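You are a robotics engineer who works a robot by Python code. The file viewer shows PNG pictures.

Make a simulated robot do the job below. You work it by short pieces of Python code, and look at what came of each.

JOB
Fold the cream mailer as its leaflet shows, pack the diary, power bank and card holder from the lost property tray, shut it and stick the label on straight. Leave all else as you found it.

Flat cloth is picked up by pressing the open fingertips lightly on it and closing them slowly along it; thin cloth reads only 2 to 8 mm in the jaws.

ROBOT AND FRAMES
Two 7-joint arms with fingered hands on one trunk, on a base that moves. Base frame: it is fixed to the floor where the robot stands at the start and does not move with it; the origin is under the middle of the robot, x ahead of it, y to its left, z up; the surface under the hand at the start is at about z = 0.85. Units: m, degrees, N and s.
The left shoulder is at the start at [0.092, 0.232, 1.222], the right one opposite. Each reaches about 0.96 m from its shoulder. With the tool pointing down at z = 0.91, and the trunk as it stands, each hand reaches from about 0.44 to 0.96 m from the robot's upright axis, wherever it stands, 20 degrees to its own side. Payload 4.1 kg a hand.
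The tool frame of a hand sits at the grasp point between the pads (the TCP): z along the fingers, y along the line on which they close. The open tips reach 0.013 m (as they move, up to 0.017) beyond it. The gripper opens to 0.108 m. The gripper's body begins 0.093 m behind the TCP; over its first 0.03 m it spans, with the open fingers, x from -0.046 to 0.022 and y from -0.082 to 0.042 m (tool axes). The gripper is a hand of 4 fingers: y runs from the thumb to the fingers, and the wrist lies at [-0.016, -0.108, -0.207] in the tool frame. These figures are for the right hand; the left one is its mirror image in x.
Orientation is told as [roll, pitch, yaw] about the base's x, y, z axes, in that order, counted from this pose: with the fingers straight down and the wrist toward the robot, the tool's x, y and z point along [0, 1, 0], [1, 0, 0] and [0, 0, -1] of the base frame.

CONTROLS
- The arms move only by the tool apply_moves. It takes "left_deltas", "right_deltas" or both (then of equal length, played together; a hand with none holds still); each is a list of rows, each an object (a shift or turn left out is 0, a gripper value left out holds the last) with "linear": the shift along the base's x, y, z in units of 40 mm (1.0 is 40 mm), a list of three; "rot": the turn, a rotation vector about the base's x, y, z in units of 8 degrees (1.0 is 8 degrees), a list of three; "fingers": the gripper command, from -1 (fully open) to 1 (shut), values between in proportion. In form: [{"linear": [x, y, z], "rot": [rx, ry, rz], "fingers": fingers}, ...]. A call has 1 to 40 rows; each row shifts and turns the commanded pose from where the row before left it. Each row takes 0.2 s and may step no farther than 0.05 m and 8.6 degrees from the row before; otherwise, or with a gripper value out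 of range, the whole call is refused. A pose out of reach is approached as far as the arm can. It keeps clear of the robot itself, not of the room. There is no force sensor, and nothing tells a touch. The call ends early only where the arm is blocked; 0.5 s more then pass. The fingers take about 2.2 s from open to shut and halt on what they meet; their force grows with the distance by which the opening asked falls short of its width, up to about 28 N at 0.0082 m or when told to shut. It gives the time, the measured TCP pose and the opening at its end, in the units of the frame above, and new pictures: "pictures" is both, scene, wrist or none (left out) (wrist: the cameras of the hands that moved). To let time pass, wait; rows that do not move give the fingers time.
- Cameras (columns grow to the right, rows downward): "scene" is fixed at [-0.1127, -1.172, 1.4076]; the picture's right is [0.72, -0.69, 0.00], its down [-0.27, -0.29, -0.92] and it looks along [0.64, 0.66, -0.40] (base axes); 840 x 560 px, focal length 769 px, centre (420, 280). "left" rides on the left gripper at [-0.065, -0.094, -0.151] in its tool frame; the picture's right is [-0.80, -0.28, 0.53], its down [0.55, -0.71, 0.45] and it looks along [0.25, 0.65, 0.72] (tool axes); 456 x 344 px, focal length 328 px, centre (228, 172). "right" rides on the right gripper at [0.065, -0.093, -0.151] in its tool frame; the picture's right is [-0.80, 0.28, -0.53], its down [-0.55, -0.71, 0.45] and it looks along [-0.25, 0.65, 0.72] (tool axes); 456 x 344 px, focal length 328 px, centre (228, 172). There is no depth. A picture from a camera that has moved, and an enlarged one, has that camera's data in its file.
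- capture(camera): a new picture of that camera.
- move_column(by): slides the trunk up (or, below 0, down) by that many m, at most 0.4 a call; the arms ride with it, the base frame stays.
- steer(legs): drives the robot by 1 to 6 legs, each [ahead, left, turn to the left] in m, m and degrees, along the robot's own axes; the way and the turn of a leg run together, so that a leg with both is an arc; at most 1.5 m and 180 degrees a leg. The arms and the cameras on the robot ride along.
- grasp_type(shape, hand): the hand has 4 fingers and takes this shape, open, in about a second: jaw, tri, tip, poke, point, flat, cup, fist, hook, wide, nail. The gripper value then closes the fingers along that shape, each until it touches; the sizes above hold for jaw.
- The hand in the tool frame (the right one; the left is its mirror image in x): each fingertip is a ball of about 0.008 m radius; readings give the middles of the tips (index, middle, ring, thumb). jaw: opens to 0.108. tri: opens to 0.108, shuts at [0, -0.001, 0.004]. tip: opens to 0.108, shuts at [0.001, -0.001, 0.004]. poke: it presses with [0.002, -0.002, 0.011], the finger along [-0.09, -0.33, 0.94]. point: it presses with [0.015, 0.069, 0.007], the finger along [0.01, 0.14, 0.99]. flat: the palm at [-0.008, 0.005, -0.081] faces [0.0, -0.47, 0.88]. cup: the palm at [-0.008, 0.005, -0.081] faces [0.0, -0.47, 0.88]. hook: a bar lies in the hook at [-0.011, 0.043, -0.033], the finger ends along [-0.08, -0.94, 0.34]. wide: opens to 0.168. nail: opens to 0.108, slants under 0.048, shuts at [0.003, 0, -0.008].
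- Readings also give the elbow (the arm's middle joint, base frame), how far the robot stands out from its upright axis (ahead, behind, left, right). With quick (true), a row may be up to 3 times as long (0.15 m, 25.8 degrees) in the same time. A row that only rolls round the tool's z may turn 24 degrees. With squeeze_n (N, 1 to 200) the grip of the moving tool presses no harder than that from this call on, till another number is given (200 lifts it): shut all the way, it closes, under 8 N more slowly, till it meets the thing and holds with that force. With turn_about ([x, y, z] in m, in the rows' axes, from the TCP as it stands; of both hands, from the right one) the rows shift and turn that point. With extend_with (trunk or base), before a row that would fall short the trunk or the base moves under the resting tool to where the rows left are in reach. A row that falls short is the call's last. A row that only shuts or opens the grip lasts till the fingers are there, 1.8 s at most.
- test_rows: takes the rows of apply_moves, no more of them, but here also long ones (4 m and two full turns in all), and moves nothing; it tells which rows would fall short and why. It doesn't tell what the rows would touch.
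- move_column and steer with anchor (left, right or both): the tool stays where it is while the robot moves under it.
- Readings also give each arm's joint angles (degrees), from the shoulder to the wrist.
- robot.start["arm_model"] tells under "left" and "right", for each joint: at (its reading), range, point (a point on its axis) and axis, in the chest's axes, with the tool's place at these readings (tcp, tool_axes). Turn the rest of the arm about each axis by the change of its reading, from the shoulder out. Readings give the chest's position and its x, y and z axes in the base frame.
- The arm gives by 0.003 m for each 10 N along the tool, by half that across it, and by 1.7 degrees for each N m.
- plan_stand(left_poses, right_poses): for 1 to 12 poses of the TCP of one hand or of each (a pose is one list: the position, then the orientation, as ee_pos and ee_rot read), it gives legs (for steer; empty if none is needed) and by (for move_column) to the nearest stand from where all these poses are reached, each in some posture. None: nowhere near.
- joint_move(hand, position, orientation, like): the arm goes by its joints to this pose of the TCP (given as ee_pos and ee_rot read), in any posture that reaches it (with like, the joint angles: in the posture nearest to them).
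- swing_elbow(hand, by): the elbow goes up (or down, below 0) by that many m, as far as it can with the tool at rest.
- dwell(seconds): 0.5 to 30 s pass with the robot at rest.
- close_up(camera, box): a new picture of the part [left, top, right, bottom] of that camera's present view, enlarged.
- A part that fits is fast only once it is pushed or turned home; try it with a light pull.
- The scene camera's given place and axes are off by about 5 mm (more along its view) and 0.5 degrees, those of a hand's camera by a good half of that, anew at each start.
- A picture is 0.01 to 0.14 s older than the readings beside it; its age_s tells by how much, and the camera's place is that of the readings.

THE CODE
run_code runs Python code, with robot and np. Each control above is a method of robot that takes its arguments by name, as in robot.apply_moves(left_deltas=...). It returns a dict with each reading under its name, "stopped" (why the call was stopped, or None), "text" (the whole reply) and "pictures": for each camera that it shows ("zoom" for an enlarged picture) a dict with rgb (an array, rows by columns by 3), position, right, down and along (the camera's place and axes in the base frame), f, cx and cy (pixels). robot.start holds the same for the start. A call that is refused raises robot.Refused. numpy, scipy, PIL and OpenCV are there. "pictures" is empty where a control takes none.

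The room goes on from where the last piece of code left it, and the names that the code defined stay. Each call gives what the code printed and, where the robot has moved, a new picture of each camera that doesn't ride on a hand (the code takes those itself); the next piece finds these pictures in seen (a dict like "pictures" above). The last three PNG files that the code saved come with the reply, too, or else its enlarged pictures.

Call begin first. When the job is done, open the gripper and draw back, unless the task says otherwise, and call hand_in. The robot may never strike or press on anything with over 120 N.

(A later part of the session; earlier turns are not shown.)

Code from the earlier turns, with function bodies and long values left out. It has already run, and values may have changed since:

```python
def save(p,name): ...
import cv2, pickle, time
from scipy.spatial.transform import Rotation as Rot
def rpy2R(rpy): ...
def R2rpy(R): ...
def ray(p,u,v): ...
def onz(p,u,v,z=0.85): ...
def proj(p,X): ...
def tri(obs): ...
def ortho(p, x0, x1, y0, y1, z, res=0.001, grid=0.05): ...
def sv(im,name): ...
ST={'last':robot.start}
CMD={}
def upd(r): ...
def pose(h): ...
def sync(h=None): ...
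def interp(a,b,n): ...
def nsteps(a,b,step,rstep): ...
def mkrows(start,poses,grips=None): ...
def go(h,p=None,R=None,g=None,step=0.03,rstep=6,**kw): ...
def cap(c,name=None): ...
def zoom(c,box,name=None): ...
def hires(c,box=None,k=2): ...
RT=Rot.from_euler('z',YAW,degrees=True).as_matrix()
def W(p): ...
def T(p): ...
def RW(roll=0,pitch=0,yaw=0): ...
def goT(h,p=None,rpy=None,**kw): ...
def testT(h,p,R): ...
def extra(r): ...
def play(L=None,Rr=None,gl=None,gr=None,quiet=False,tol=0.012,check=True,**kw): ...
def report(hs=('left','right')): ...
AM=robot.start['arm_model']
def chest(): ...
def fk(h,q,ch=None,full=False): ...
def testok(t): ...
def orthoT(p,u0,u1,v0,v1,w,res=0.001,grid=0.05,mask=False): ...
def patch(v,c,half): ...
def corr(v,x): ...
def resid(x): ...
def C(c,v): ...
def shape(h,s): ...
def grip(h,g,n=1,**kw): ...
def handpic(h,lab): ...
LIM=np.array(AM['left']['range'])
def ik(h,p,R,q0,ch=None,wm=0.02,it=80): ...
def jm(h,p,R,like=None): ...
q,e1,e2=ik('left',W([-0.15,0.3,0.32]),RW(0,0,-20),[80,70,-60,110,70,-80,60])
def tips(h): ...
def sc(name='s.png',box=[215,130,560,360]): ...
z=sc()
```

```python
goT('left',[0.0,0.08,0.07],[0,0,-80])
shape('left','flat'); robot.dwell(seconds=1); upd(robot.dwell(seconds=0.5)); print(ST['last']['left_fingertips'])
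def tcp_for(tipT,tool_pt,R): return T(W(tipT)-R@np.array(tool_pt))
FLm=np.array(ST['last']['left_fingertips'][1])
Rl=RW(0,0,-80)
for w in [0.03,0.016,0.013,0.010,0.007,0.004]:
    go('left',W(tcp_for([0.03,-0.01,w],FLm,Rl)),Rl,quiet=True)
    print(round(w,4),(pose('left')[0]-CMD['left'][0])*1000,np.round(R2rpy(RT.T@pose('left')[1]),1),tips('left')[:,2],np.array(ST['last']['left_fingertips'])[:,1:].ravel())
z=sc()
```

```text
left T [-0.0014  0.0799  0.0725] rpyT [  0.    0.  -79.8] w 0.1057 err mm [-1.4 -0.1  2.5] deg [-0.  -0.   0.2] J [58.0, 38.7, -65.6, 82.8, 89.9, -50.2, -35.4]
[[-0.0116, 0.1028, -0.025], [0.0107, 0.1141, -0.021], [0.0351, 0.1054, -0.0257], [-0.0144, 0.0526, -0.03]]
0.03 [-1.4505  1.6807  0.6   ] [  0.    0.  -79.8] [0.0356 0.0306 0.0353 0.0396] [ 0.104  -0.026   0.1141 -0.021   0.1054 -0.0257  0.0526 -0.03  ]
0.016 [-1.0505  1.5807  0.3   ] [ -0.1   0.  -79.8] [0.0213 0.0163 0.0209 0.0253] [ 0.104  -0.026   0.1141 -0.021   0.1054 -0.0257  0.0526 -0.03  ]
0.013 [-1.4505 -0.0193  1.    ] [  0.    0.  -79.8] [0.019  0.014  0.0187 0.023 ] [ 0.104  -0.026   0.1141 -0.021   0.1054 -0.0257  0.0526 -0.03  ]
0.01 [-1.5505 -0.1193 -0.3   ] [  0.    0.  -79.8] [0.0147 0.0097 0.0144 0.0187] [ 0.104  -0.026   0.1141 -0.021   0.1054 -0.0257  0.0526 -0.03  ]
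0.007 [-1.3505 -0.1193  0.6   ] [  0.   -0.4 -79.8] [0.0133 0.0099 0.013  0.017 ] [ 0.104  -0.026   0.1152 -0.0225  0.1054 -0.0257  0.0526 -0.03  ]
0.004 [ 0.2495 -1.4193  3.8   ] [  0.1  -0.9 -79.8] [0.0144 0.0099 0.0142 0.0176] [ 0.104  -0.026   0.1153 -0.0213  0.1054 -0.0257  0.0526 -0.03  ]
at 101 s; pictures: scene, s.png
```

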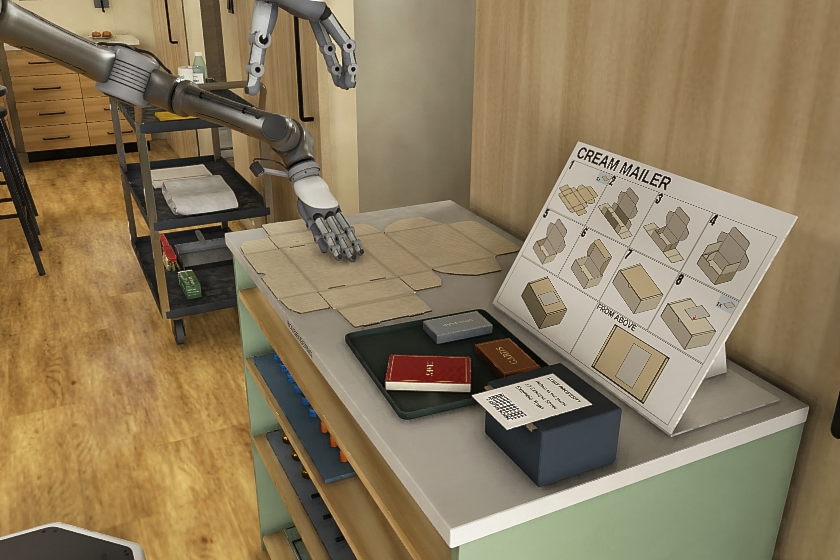

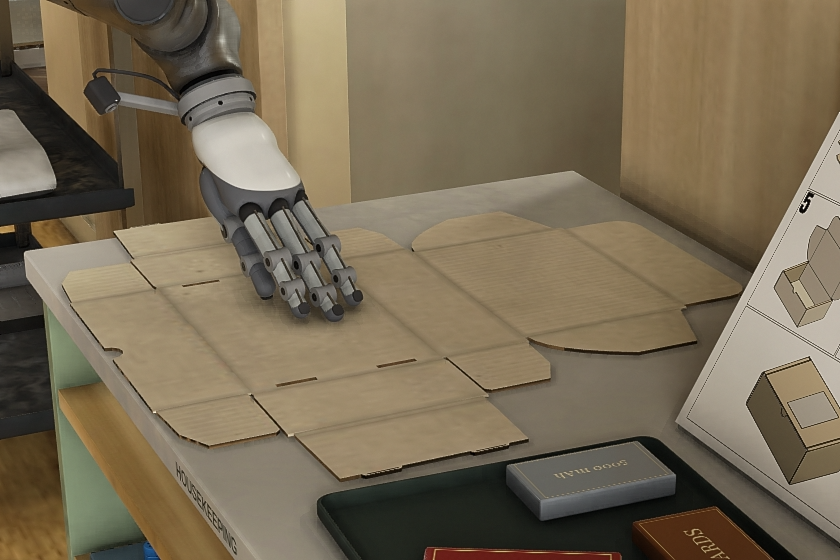

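```python
FLm=np.array([0.0107,0.1141,-0.021])
go('left',W(tcp_for([0.03,-0.02,0.016],FLm,Rl)),Rl,quiet=True)
Rl=RW(0,-8,-80)
go('left',W(tcp_for([0.03,-0.02,0.016],FLm,Rl)),Rl,quiet=True)
go('left',W(tcp_for([0.03,-0.02,0.005],FLm,Rl)),Rl,step=0.005); print(tips('left'))
go('left',W(tcp_for([0.005,-0.02,0.005],FLm,Rl)),Rl,step=0.005); print(tips('left'))
z=sc()
sv(orthoT(z,-0.25,0.40,-0.35,0.32,0.004,res=0.0008),'o.png')
```

```text
left T [ 0.0004  0.0874 -0.0292] rpyT [ -0.   -8.5 -79.8] w 0.1034 err mm [0.  0.9 2.5] deg [-0.5 -0.1  0.2] J [49.2, 30.7, -59.0, 65.1, 99.4, -46.4, -60.4]
[[ 0.0057 -0.0122  0.0119]
 [ 0.0318 -0.0189  0.0087]
 [ 0.0527 -0.0052  0.0118]
 [-0.0052  0.0352  0.012 ]]
left T [-0.0237  0.0865 -0.0278] rpyT [ -0.2  -8.7 -79.4] w 0.1034 err mm [0.9 0.  3.9] deg [-0.7  0.1  0.6] J [47.7, 34.4, -62.2, 73.4, 97.4, -42.4, -54.7]
[[-0.0177 -0.0129  0.0137]
 [ 0.0087 -0.0193  0.0102]
 [ 0.0293 -0.0056  0.0134]
 [-0.0294  0.035   0.0129]]
at 105 s; pictures: scene, s.png, o.png
```

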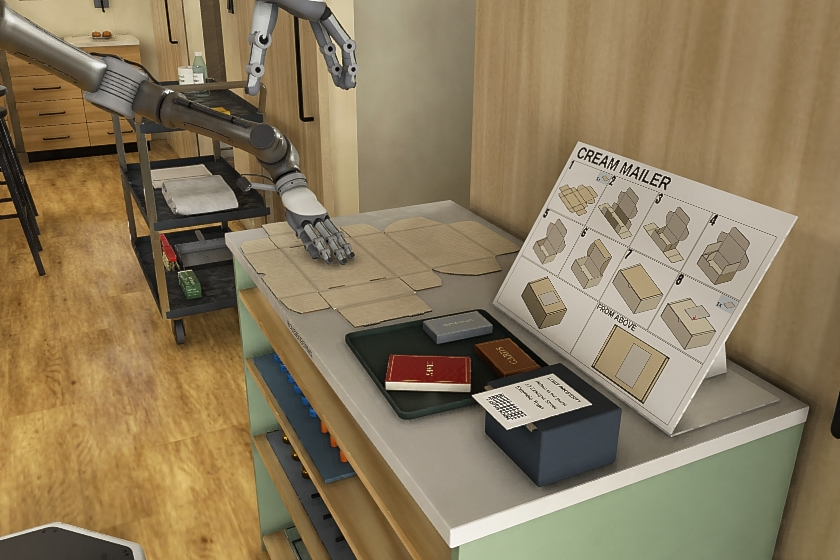

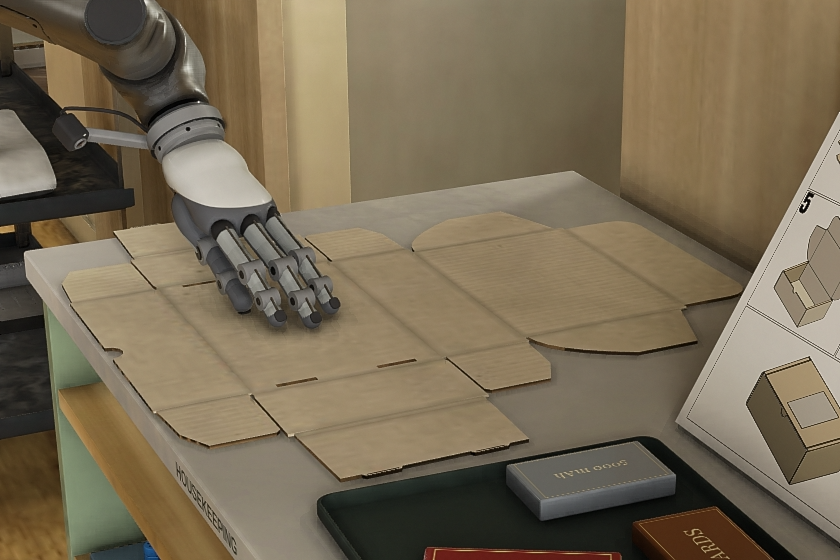

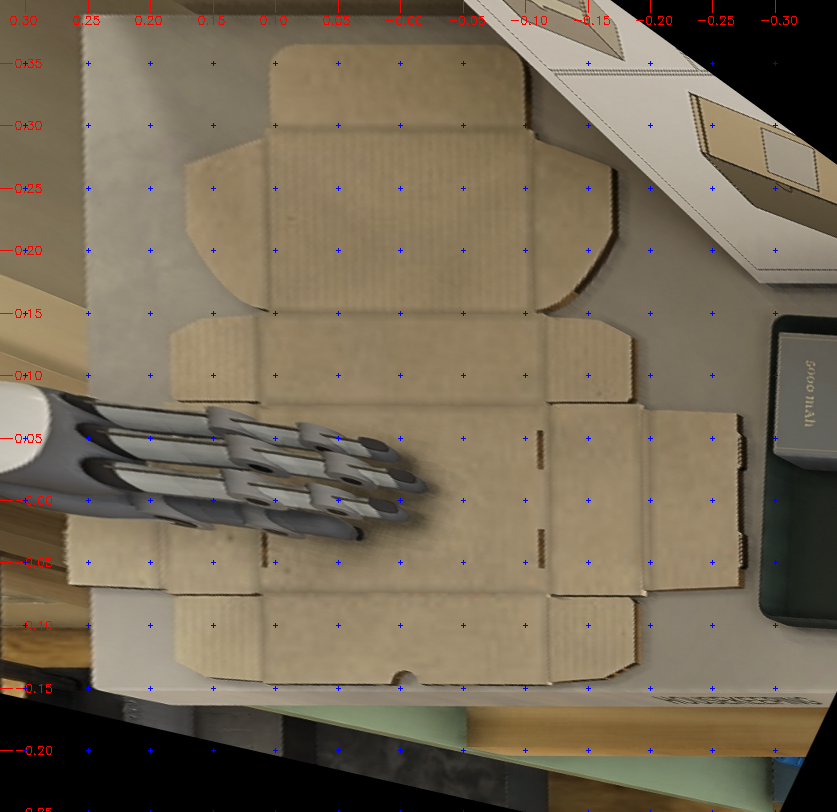

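```python
go('left',CMD['left'][0]+[0,0,0.08])
goT('left',[0.05,0.2,0.10],[0,0,-20],step=0.04,rstep=8)
goT('right',[0.03,-0.2,0.15],[0,0,20],step=0.04,rstep=8)
shape('left','poke');shape('right','poke');upd(robot.dwell(seconds=1.5))
print(ST['last']['left_fingertips'],ST['last']['right_fingertips'])
def tipoff(h,i=0): return np.array(ST['last'][h+'_fingertips'][i])
TP={h:tipoff(h) for h in ['left','right']}
def tp(h,tipT,R,off=None): return (W(tipT)-R@(TP[h] if off is None else np.array(off)),R)
def both(l,r,step=0.03,rstep=6,gl=None,gr=None,**kw):
    n=max(nsteps(CMD['left'],l,step,rstep),nsteps(CMD['right'],r,step,rstep))
    return play(interp(CMD['left'],l,n),interp(CMD['right'],r,n),None if gl is None else [gl]*n,None if gr is None else [gr]*n,**kw)
Rl=RW(0,-15,-20);Rr_=RW(0,-15,20)
both(tp('left',[0.09,0.22,0.03],Rl),tp('right',[0.09,-0.225,0.03],Rr_))
both(tp('left',[0.09,0.22,0.0085],Rl),tp('right',[0.09,-0.225,0.0085],Rr_),step=0.008)
print(tips('left')[0],tips('right')[0])
z=sc()
```

```text
left T [-0.0259  0.0869  0.0489] rpyT [  0.1  -7.8 -79.8] w 0.1034 err mm [-1.3  0.4  0.6] deg [ 0.2 -0.1  0.2] J [51.6, 41.4, -63.2, 86.0, 94.1, -43.6, -42.5]
left T [0.0503 0.2    0.1023] rpyT [ -0.2  -0.2 -19.6] w 0.1034 err mm [ 0.3 -0.   2.3] deg [-0.3 -0.1  0.4] J [47.2, 45.8, -58.1, 92.3, 41.3, -53.6, 40.0]
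right T [ 0.0292 -0.2015  0.1497] rpyT [-0.   0.5 19.9] w 0.1045 err mm [-0.8 -1.5 -0.3] deg [-0.2  0.5 -0.1] J [60.5, 55.5, -75.0, 101.8, 45.7, -49.7, 53.5]
[[-0.0034, 0.0006, 0.0032], [0.0105, -0.0034, -0.0504], [0.0269, -0.0084, -0.0599], [-0.006, -0.0033, -0.0447]] [[0.0013, 0.0012, 0.0026], [-0.0093, -0.0038, -0.0497], [-0.0266, -0.008, -0.0605], [0.0054, -0.0036, -0.0445]]
left T [0.0905 0.2237 0.0342] rpyT [  0.  -15.  -19.9] w 0.0002 err mm [0.7 0.1 1.3] deg [0.  0.  0.1] J [37.5, 39.8, -53.1, 78.7, 24.6, -30.5, 38.9]
right T [ 0.0911 -0.2286  0.0317] rpyT [ -0.  -14.8  20. ] w 0.0 err mm [ 2.4 -1.8 -0.5] deg [-0.1  0.2  0. ] J [43.6, 43.5, -66.5, 76.9, 19.7, -24.9, 54.4]
left T [0.0903 0.2234 0.0122] rpyT [  0.  -15.1 -19.9] w 0.0002 err mm [ 0.5 -0.3  0.8] deg [-0.  -0.1  0.1] J [36.7, 37.8, -53.1, 75.1, 23.7, -28.0, 38.1]
right T [ 0.0915 -0.2279  0.0113] rpyT [  0.  -14.9  20. ] w 0.0 err mm [ 2.8 -1.   0.6] deg [-0.   0.1  0. ] J [42.2, 41.3, -65.8, 73.3, 18.3, -22.8, 53.8]
[0.0905 0.2197 0.0093] [ 0.0928 -0.2261  0.0091]
at 118 s; pictures: scene, s.png
```

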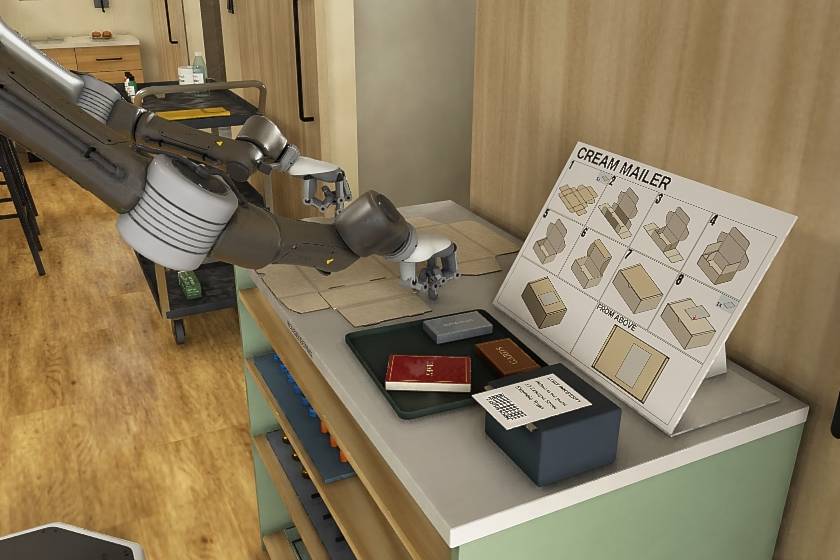

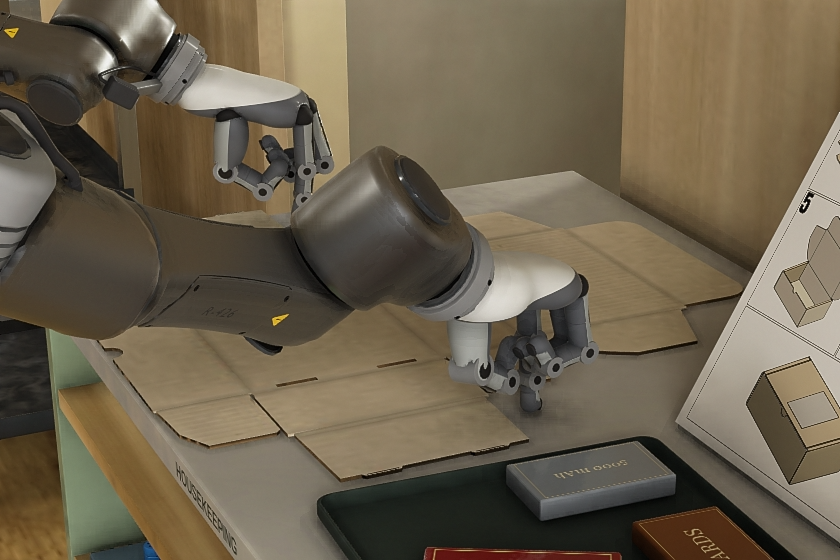

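```python
print(T(ST['last']['right_elbow']),T(ST['last']['left_elbow']))
both(tp('left',[0.09,0.22,0.007],Rl),tp('right',[0.088,-0.225,0.007],Rr_),step=0.008)
both(tp('left',[0.05,0.22,0.007],Rl),tp('right',[0.048,-0.225,0.007],Rr_),step=0.004)
print(tips('left')[0],tips('right')[0])
z=sc()
sv(orthoT(z,-0.25,0.40,-0.35,0.32,0.004,res=0.0008),'o.png')
```

```text
[-0.3456 -0.4444  0.2889] [-0.3655  0.425   0.2554]
left T [0.0889 0.2228 0.0121] rpyT [  0.1 -15.  -19.9] w 0.0002 err mm [-0.9 -0.8  2.2] deg [ 0.1 -0.   0.1] J [36.7, 37.6, -53.1, 74.7, 23.7, -27.8, 38.0]
right T [ 0.0882 -0.2285  0.0107] rpyT [ -0.2 -14.9  20. ] w 0.0 err mm [ 1.4 -1.7  1.5] deg [-0.2  0.  -0.1] J [41.9, 41.3, -65.4, 73.5, 17.8, -23.0, 53.9]
left T [0.05   0.2251 0.0106] rpyT [  0.1 -15.1 -19.9] w 0.0002 err mm [0.1 1.5 0.7] deg [ 0.1 -0.1  0.1] J [30.9, 39.7, -50.4, 83.3, 18.4, -31.2, 40.6]
right T [ 0.0496 -0.2267  0.0095] rpyT [  0.1 -15.   19.9] w 0.0 err mm [2.8 0.1 0.3] deg [ 0.1  0.  -0.1] J [36.9, 44.2, -63.3, 82.1, 11.7, -26.5, 57.9]
[0.0481 0.2228 0.0089] [ 0.0514 -0.2237  0.0052]
at 121 s; pictures: scene, s.png, o.png
```

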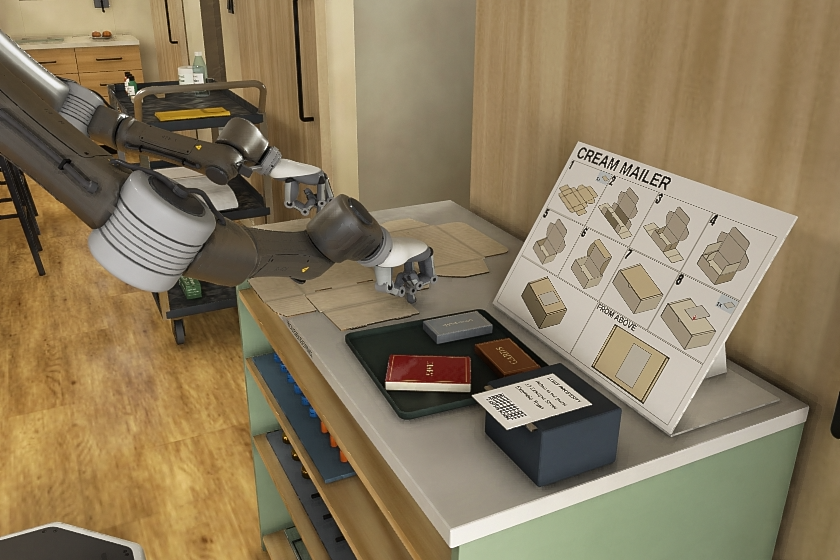

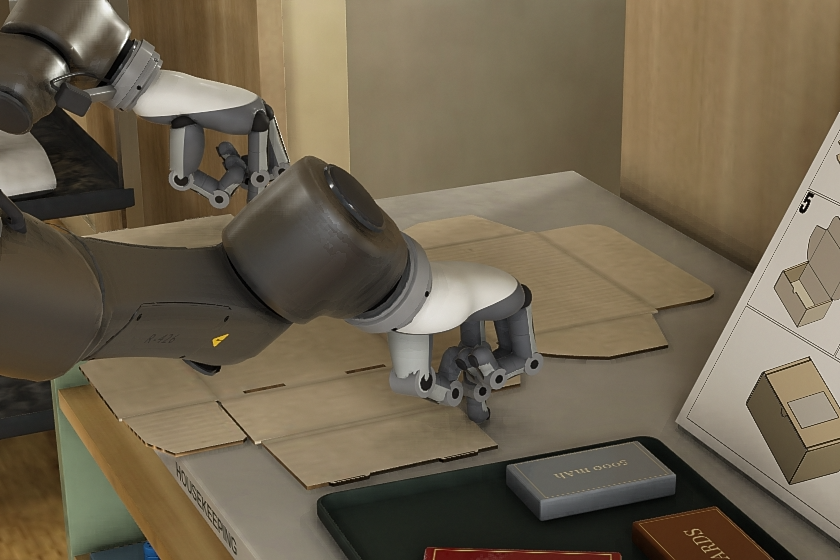

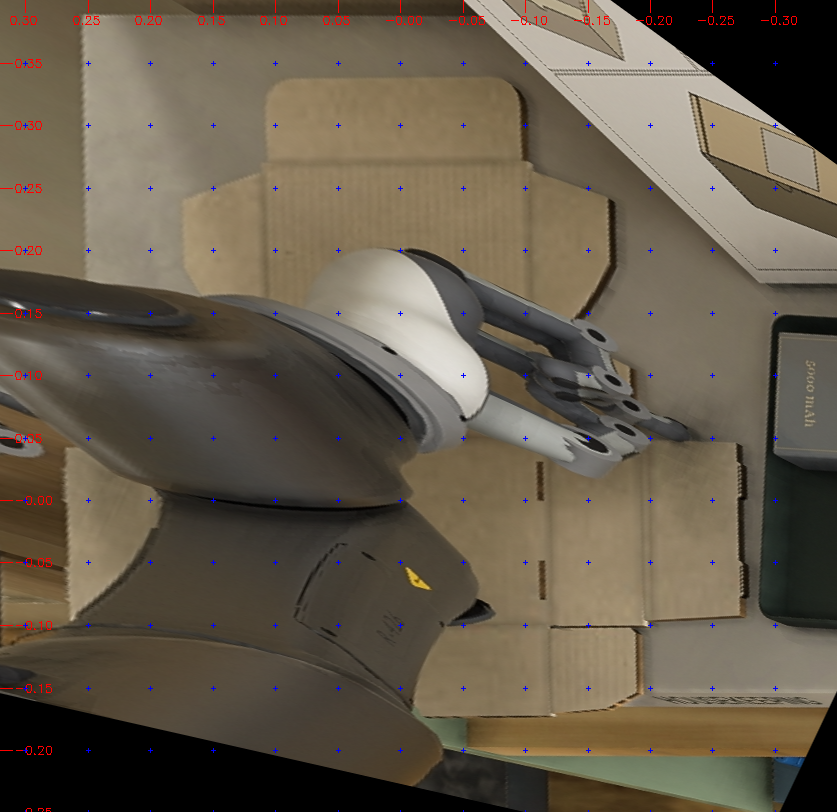

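```python
both(tp('left',[0.022,0.22,0.0075],Rl),tp('right',[0.019,-0.225,0.0075],Rr_),step=0.004)
print(tips('left')[0],tips('right')[0],ST['last']['right_fingertips'][0])
both(tp('left',[0.028,0.22,0.009],Rl),tp('right',[0.025,-0.225,0.009],Rr_),step=0.004,quiet=True)
both(tp('left',[0.028,0.22,0.12],Rl),tp('right',[0.025,-0.225,0.15],Rr_),quiet=True)
both(tp('left',[0.0,0.15,0.15],RW(0,0,-50)),tp('right',[-0.15,-0.25,0.3],RW(0,0,20)),step=0.04)
z=sc()
sv(orthoT(z,-0.25,0.40,-0.35,0.32,0.004,res=0.0008),'o.png')
print(T(ST['last']['right_elbow']),T(ST['last']['left_elbow']))
```

```text
left T [0.0224 0.2229 0.0117] rpyT [  0.1 -15.1 -19.9] w 0.0002 err mm [ 0.6 -0.8  1.3] deg [ 0.1 -0.1  0.1] J [27.5, 41.5, -49.8, 88.9, 14.9, -33.1, 43.4]
right T [ 0.0195 -0.227   0.0108] rpyT [  0.  -14.9  20. ] w 0.0 err mm [ 1.8 -0.2  1.1] deg [-0.   0.1  0. ] J [33.1, 46.0, -61.5, 88.0, 8.5, -29.3, 59.0]
[0.0223 0.2202 0.0091] [ 0.0198 -0.2244  0.0074] [0.0024, 0.0002, 0.0036]
left T [0.004  0.1528 0.1538] rpyT [ -0.3  -0.2 -49.7] w 0.0002 err mm [1.8 0.2 0.6] deg [-0.3  0.1  0.3] J [56.3, 53.1, -64.0, 101.6, 67.1, -47.8, 10.8]
right T [-0.1484 -0.2539  0.3025] rpyT [ 0.   0.2 19.9] w 0.0 err mm [ 2.3 -2.2 -0.1] deg [-0.1  0.2 -0.1] J [57.2, 83.9, -60.1, 141.7, 55.0, -61.8, 61.3]
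[-0.4362 -0.5894  0.5219] [-0.3137  0.4724  0.3965]
at 127 s; pictures: scene, s.png, o.png
```

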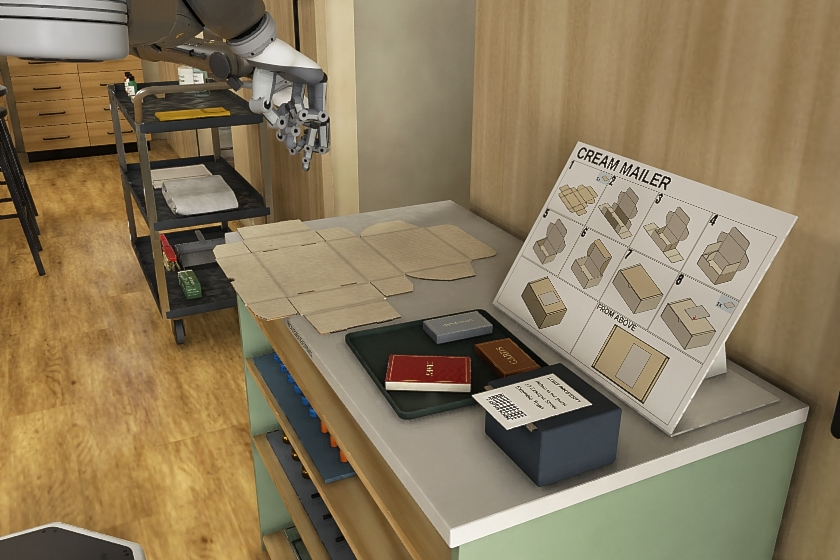

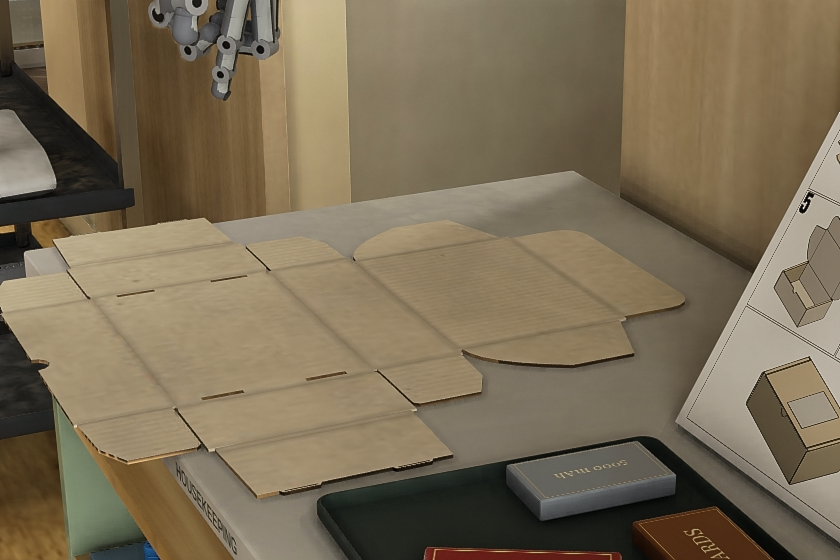

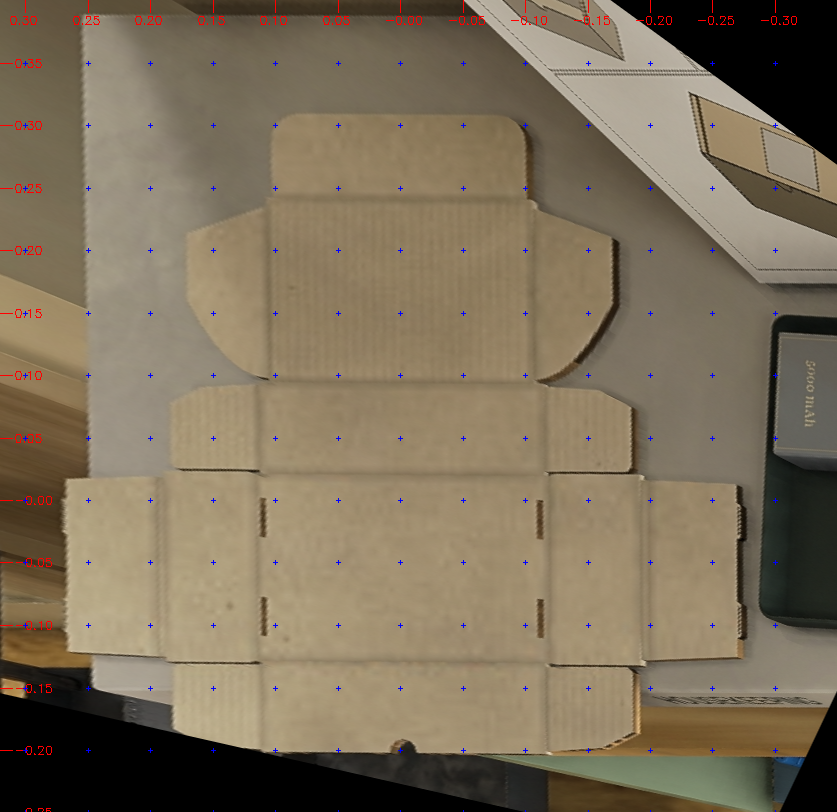

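```python
r=upd(robot.steer(legs=[[-0.05,0,0]])); sync(); print(r['robot x, y, heading'])
shape('left','jaw'); shape('right','point'); upd(robot.dwell(seconds=1.5))
goT('left',[-0.005,0.04,0.06],[0,-1,-85])
goT('left',[-0.005,0.04,0.012],step=0.01)
TP['right']=tipoff('right'); print(TP['right'])
Rf=RW(0,-40,15)
go('right',*tp('right',[-0.235,-0.04,0.08],Rf),step=0.04)
go('right',*tp('right',[-0.225,-0.04,-0.025],Rf),step=0.02)
go('right',*tp('right',[-0.187,-0.04,-0.025],Rf),step=0.01)
print(T(ST['last']['right_elbow']))
z=sc(box=[130,150,500,400])
```

```text
[0.0155, 0.1371, -17.2]
left T [-0.0041  0.0407  0.0591] rpyT [ -0.3  -0.8 -85.1] w 0.1059 err mm [ 0.9  0.7 -0.9] deg [ 0.2  0.3 -0.1] J [62.9, 26.0, -62.6, 59.5, 98.2, -56.4, -53.5]
left T [-0.0036  0.0397  0.0132] rpyT [  0.3  -1.4 -85. ] w 0.1065 err mm [ 1.4 -0.3  1.2] deg [-0.4 -0.3  0. ] J [60.7, 21.1, -60.9, 50.5, 98.1, -55.3, -61.0]
[0.0143 0.0627 0.0032]
right T [-0.2787 -0.066   0.0433] rpyT [  0.1 -40.2  14.9] w 0.0 err mm [1.  0.8 1.2] deg [ 0.1 -0.2 -0. ] J [-26.3, 0.4, -32.7, 111.8, -43.0, -14.1, 32.5]
right T [-0.2683 -0.0668 -0.0624] rpyT [  0.2 -40.2  14.9] w 0.0 err mm [1.4 0.  0.5] deg [ 0.2 -0.2  0. ] J [-11.0, 18.6, -40.4, 88.2, -102.5, -23.0, 117.0]
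right T [-0.2303 -0.0657 -0.0631] rpyT [  0.2 -40.2  14.9] w 0.0 err mm [ 1.4  1.1 -0.2] deg [ 0.2 -0.2  0. ] J [-6.8, 17.2, -39.0, 84.7, -100.3, -21.3, 116.3]
[-0.6886 -0.3376  0.1169]
at 143 s; pictures: scene, s.png
```

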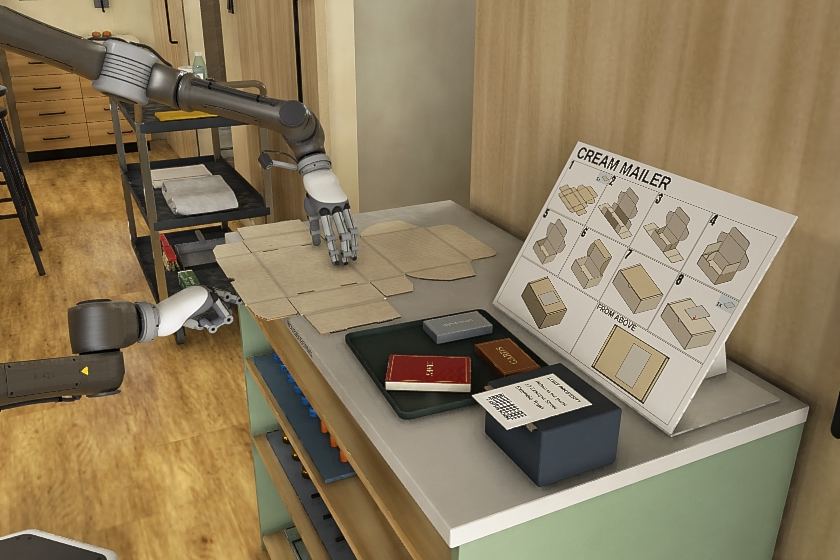

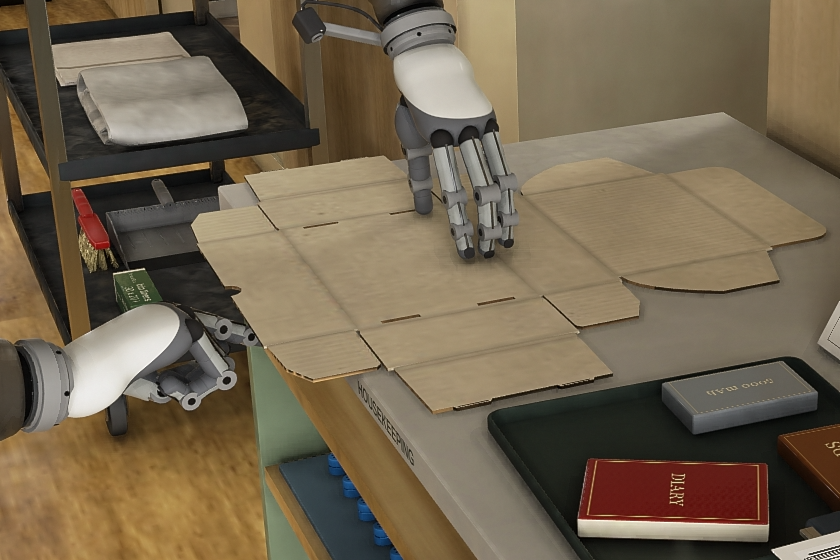

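```python
goT('left',[-0.005,0.04,0.025],step=0.01,quiet=True);goT('left',[-0.03,0.04,0.025],quiet=True);goT('left',[-0.03,0.04,0.0105],step=0.005)
def arc_front(th,r=0.055,off=0.009,uc=-0.130,v=-0.04):
    t=np.radians(th); return [uc-r*np.cos(t)-off*np.sin(t),v,0.002+r*np.sin(t)-off*np.cos(t)]
def pitch_f(th): return np.interp(th,[0,60,100,150],[-40,-40,-30,-20])
go('right',*tp('right',arc_front(0),Rf),step=0.005)
play(Rr=[tp('right',arc_front(th),RW(0,pitch_f(th),15)) for th in range(5,46,5)])
z=sc('s1.png',box=[130,150,500,400])
play(Rr=[tp('right',arc_front(th),RW(0,pitch_f(th),15)) for th in range(50,91,5)])
z=sc('s2.png',box=[130,150,500,400])
go('right',*tp('right',[-0.22,-0.04,0.08],RW(0,pitch_f(90),15)),step=0.01)
z=sc('s3.png',box=[130,150,500,400])
```

```text
left T [-0.0289  0.038   0.0148] rpyT [  0.2  -1.5 -85.1] w 0.1058 err mm [ 1.1 -2.   4.3] deg [-0.5 -0.2 -0.1] J [58.4, 25.8, -63.9, 61.9, 95.8, -52.0, -53.8]
right T [-0.2288 -0.0662 -0.0443] rpyT [  0.3 -40.4  14.8] w 0.1036 err mm [0.8 0.6 0.6] deg [ 0.3 -0.3 -0. ] J [-8.5, 15.7, -36.6, 87.9, -96.4, -18.7, 109.5]
right T [-0.2186 -0.0662 -0.0032] rpyT [  0.  -40.2  15.3] w 0.0004 err mm [1.3 0.6 0.1] deg [ 0.1 -0.2  0.3] J [-10.1, 12.7, -35.6, 95.0, -75.8, -17.9, 84.3]
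right T [-0.1865 -0.0665  0.0276] rpyT [  0.1 -32.8  14.8] w 0.0004 err mm [1.5 1.4 1.6] deg [ 0.2 -0.3 -0.1] J [1.0, 19.9, -46.4, 103.6, -42.3, -37.9, 62.7]
right T [-0.2675 -0.0682  0.0515] rpyT [  0.1 -32.7  14.9] w 0.104 err mm [ 1.6 -0.2  2.5] deg [ 0.1 -0.2 -0. ] J [-8.2, 22.0, -49.8, 115.6, -46.8, -42.3, 60.2]
at 157 s; pictures: scene, s1.png, s2.png, s3.png
```

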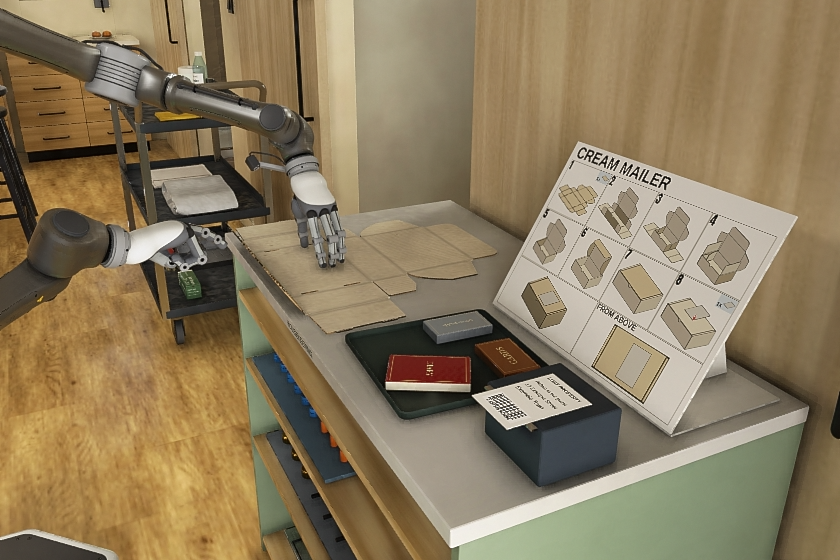

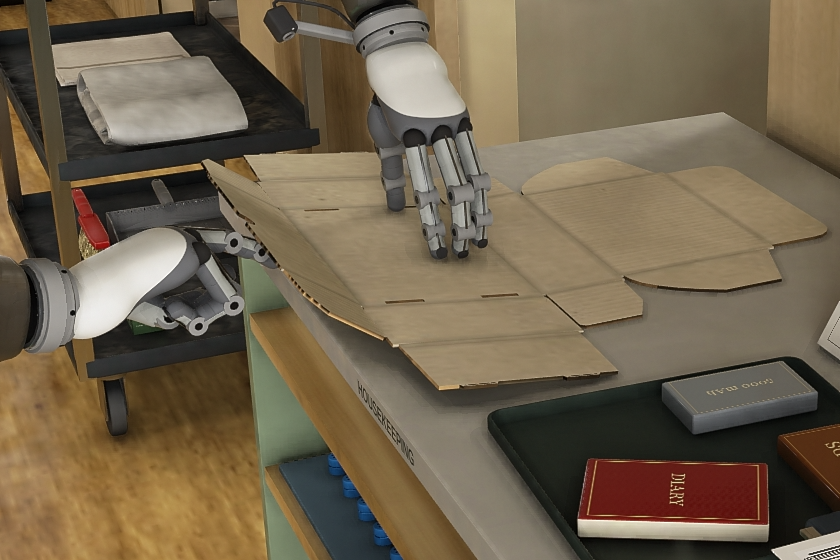

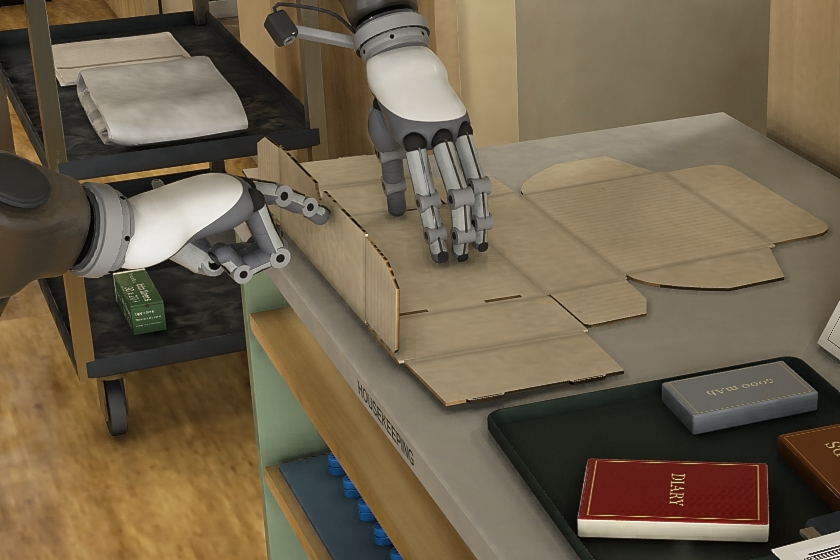

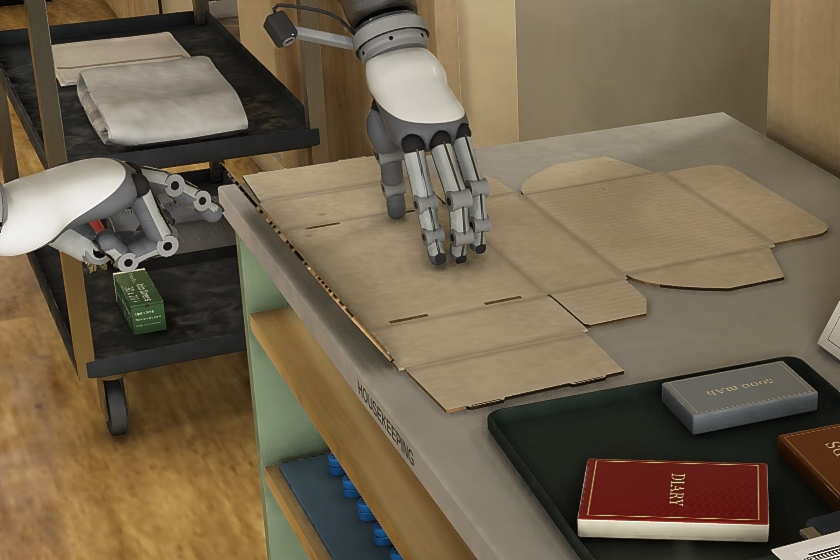

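```python
def Hm(R=np.eye(3),t=(0,0,0)):
    M=np.eye(4);M[:3,:3]=R;M[:3,3]=t;return M
def rx(a): return Rot.from_euler('x',a,degrees=True).as_matrix()
def ry(a): return Rot.from_euler('y',a,degrees=True).as_matrix()
def rz(a): return Rot.from_euler('z',a,degrees=True).as_matrix()
BX=dict(u=-0.050,v=-0.002,yaw=0,w=0.0025,F=58,B=0,lid=0,tuck=0,dL=0,dR=0,eFL=0,eFR=0,eBL=0,eBR=0,sL=0,sR=0,aL=0,aR=0,bL=0,bR=0)
HW,HLn=0.0752,0.1165
def panels(b):
    # every panel: local x = away from its crease, y = along crease, z = inner face normal
    P={}
    base=Hm(rz(b['yaw']),[b['u'],b['v'],b['w']])
    def ch(par,t,d,a): return par@Hm(rz(d),t)@Hm(ry(-a))
    def rect(l,h,h2=None):
        h2=h if h2 is None else h2; return [(0,-h),(l,-h2),(l,h2),(0,h)]
    P['base']=(base,[(-HW,-HLn),(HW,-HLn),(HW,HLn),(-HW,HLn)])
    F=ch(base,[-HW,0,0],180,b['F']);P['F']=(F,rect(0.072,0.1145))
    B=ch(base,[HW,0,0],0,b['B']);P['B']=(B,rect(0.0735,0.1145))
    def ear(s): return [(0,s*0.002),(0.066,s*0.002),(0.069,s*0.006),(0.069,s*0.054),(0.045,s*0.067),(0,s*0.070)]
    P['eFL']=(ch(F,[0,-0.1145,0],-90,b['eFL']),ear(1));P['eFR']=(ch(F,[0,0.1145,0],90,b['eFR']),ear(-1))
    P['eBL']=(ch(B,[0,0.1145,0],90,b['eBL']),ear(-1));P['eBR']=(ch(B,[0,-0.1145,0],-90,b['eBR']),ear(1))
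    L=ch(B,[0.0735,0,0],0,b['lid']);P['lid']=(L,rect(0.1455,0.106))
    P['tuck']=(ch(L,[0.1455,0,0],0,b['tuck']),[(0,-0.1015),(0.047,-0.1015),(0.061,-0.096),(0.067,-0.082),(0.067,0.082),(0.061,0.096),(0.047,0.1015),(0,0.1015)])
    def dust(s): return [(0,s*0.002),(0.018,s*0.007),(0.035,s*0.020),(0.05,s*0.039),(0.064,s*0.063),(0.064,s*0.116),(0,s*0.138)]
    P['dL']=(ch(L,[0,0.106,0],90,b['dL']),dust(-1));P['dR']=(ch(L,[0,-0.106,0],-90,b['dR']),dust(1))
    for s,sg in (('L',1),('R',-1)):
        S=ch(base,[0,sg*HLn,0],90*sg,b['s'+s]);P['s'+s]=(S,rect(0.074,0.0755))
        A=ch(S,[0.074,0,0],0,b['a'+s]);P['a'+s]=(A,rect(0.006,0.072))
        I=ch(A,[0.006,0,0],0,b['b'+s]);P['i'+s]=(I,[(0,-0.072),(0.071,-0.069),(0.071,-0.053),(0.074,-0.052),(0.074,-0.026),(0.071,-0.025),(0.071,0.025),(0.074,0.026),(0.074,0.052),(0.071,0.053),(0.071,0.069),(0,0.072)])
    return P
def ppt(b,name,x,y,z=0): return (panels(b)[name][0]@[x,y,z,1])[:3]
def overlay(v,b,name=None,only=None,col=(255,0,0),k=1):
    im=np.ascontiguousarray(v['rgb']).astype(np.uint8).copy()
    if k!=1: im=cv2.resize(im,None,fx=k,fy=k,interpolation=cv2.INTER_CUBIC)
    for n,(M,poly) in panels(b).items():
        if only and n not in only: continue
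        X=W(np.array([(M@[x,y,0,1])[:3] for x,y in poly]))
        if (((X-v['position'])@v['along'])<0.02).any(): continue
        uv=proj(v,X)*k-0.5
        cv2.polylines(im,[np.round(uv*16).astype(np.int32)],True,col,1,cv2.LINE_AA,4)
    if name: sv(im,name)
    return im
def wc(h,box=None,k=1):
    return C(h,cap(h)) if (k==1 and box is None) else C(h,hires(h,box,k))
overlay(z,BX,'s0.png')
uc=-0.126
go('right',*tp('right',arc_front(70,uc=uc),RW(0,pitch_f(80),15)),step=0.01)
play(Rr=[tp('right',arc_front(th,uc=uc),RW(0,pitch_f(th),15)) for th in range(75,124,4)])
z=sc(box=[130,150,500,400]); overlay(z,dict(BX,F=123),'s1.png'); print(tips('right')[0])
play(Rr=[tp('right',arc_front(th,uc=uc),RW(0,pitch_f(th),15)) for th in range(118,60,-8)])
z=sc(box=[130,150,500,400]); overlay(z,dict(BX,F=90),'s2.png')
```

```text
right T [-0.2005 -0.0675  0.0228] rpyT [  0.4 -36.4  15.1] w 0.0 err mm [0.4 0.1 5.5] deg [ 0.7 -1.3  0.3] J [-3.1, 18.3, -43.7, 101.5, -51.9, -30.9, 68.4]
right T [-0.1548 -0.0669  0.0327] rpyT [  0.4 -26.7  14.8] w 0.1036 err mm [1.1 1.9 3.7] deg [ 0.7 -1.2 -0. ] J [9.5, 22.2, -49.0, 104.1, -27.8, -46.6, 58.0]
[-0.1145 -0.0441  0.0514]
right T [-0.2026 -0.0655  0.0089] rpyT [ -0.  -39.6  14.8] w 0.0 err mm [ 2.2  1.4 -0. ] deg [ 0.  -0.1 -0.2] J [-7.3, 13.8, -37.9, 96.8, -65.6, -22.1, 76.1]
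at 164 s; pictures: scene, s1.png, s.png, s2.png
```

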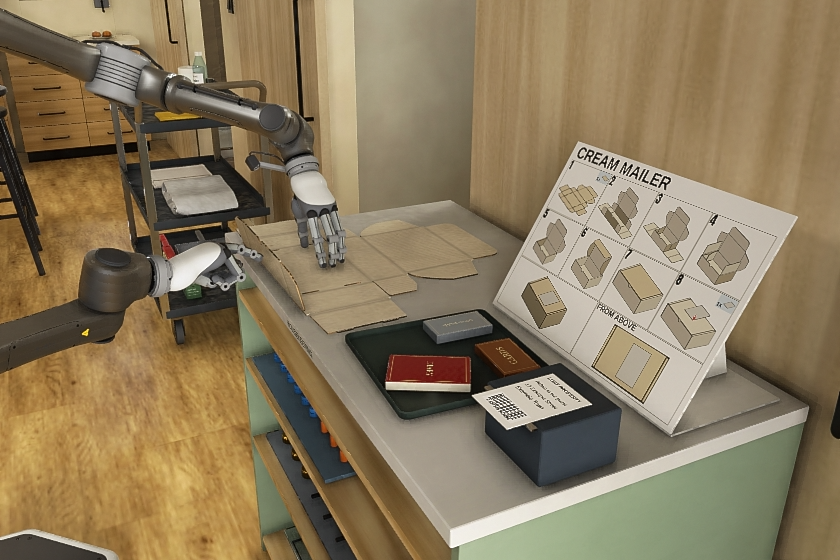

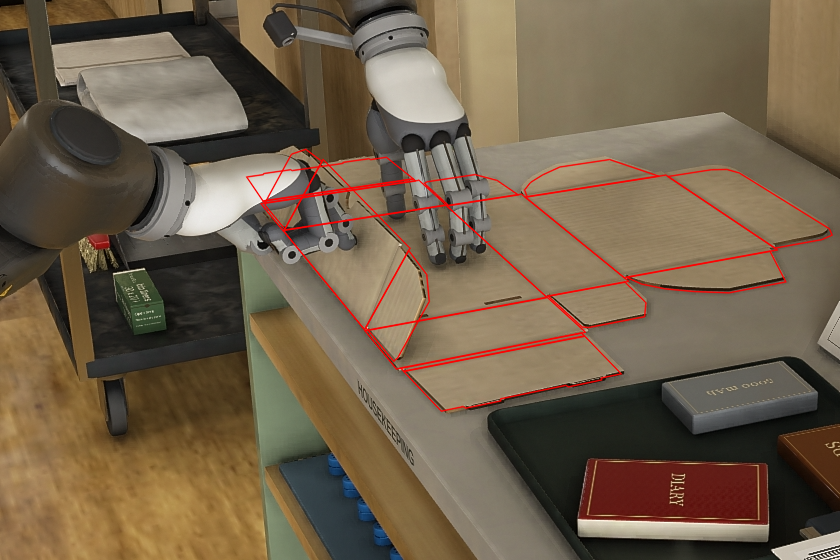

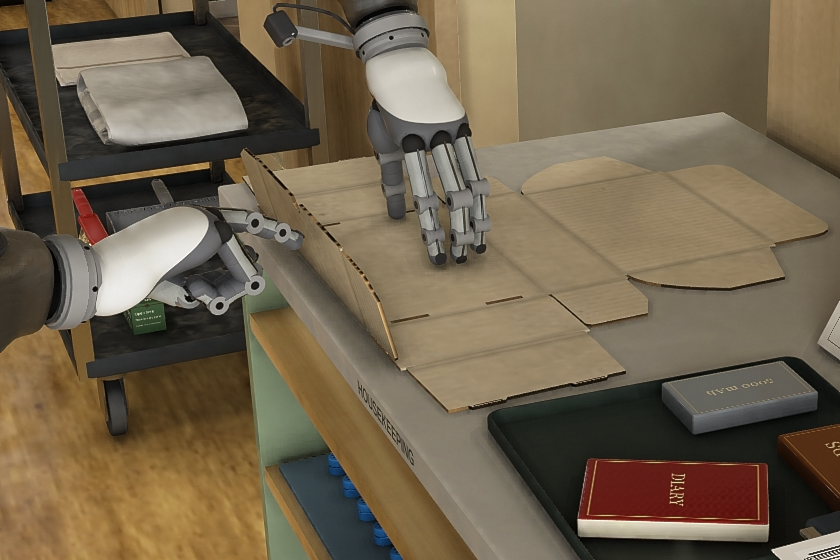

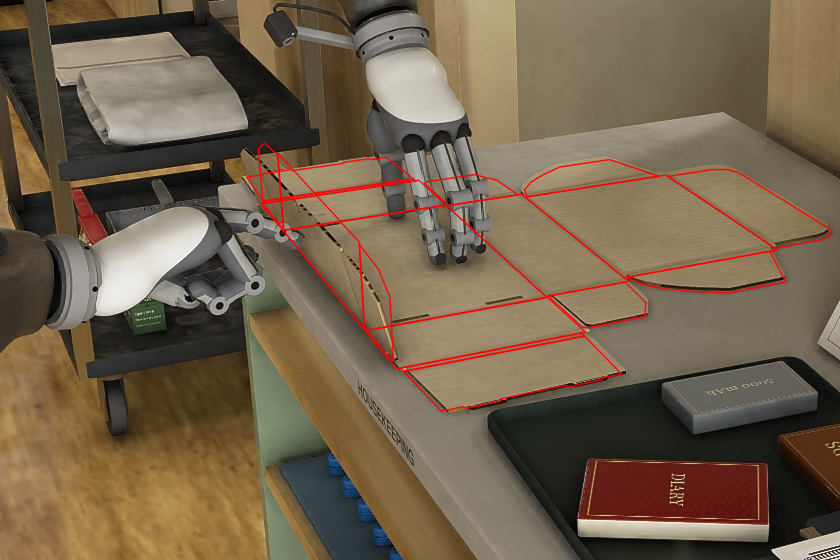

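```python
def pitch_f(th): return np.interp(th,[0,60,100,150],[-40,-40,-25,-12])
play(Rr=[tp('right',arc_front(th,r=0.058,uc=uc),RW(0,pitch_f(th),15)) for th in range(66,152,5)])
z=sc(None,box=[130,150,500,400]); overlay(z,dict(BX,F=150),'s1.png'); print(tips('right'),ST['last']['right_fingertips'][0])
robot.dwell(seconds=3)
play(Rr=[tp('right',arc_front(th,r=0.058,uc=uc),RW(0,pitch_f(th),15)) for th in range(145,66,-8)])
z=sc(None,box=[130,150,500,400]); overlay(z,dict(BX,F=90),'s2.png')
robot.dwell(seconds=20)
z=sc(None,box=[130,150,500,400]); overlay(z,dict(BX,F=90),'s3.png')
```

```text
right T [-0.1369 -0.0685  0.0335] rpyT [  0.3 -13.2  15.3] w 0.0 err mm [-1.   1.4  5.4] deg [ 0.6 -1.1  0.4] J [19.0, 23.1, -49.6, 105.3, -6.3, -61.4, 49.2]
[[-0.0759 -0.036   0.0493]
 [-0.1551 -0.0844  0.0912]
 [-0.1554 -0.1014  0.0973]
 [-0.1138 -0.0512  0.0695]] [0.0153, 0.0692, 0.0001]
right T [-0.1973 -0.0669  0.0216] rpyT [  0.1 -35.   15. ] w 0.0 err mm [1.9 0.7 0.2] deg [0.  0.1 0.1] J [-2.4, 18.2, -44.3, 102.2, -48.7, -33.0, 65.4]
at 197 s; pictures: scene, s1.png, s2.png, s3.png
```

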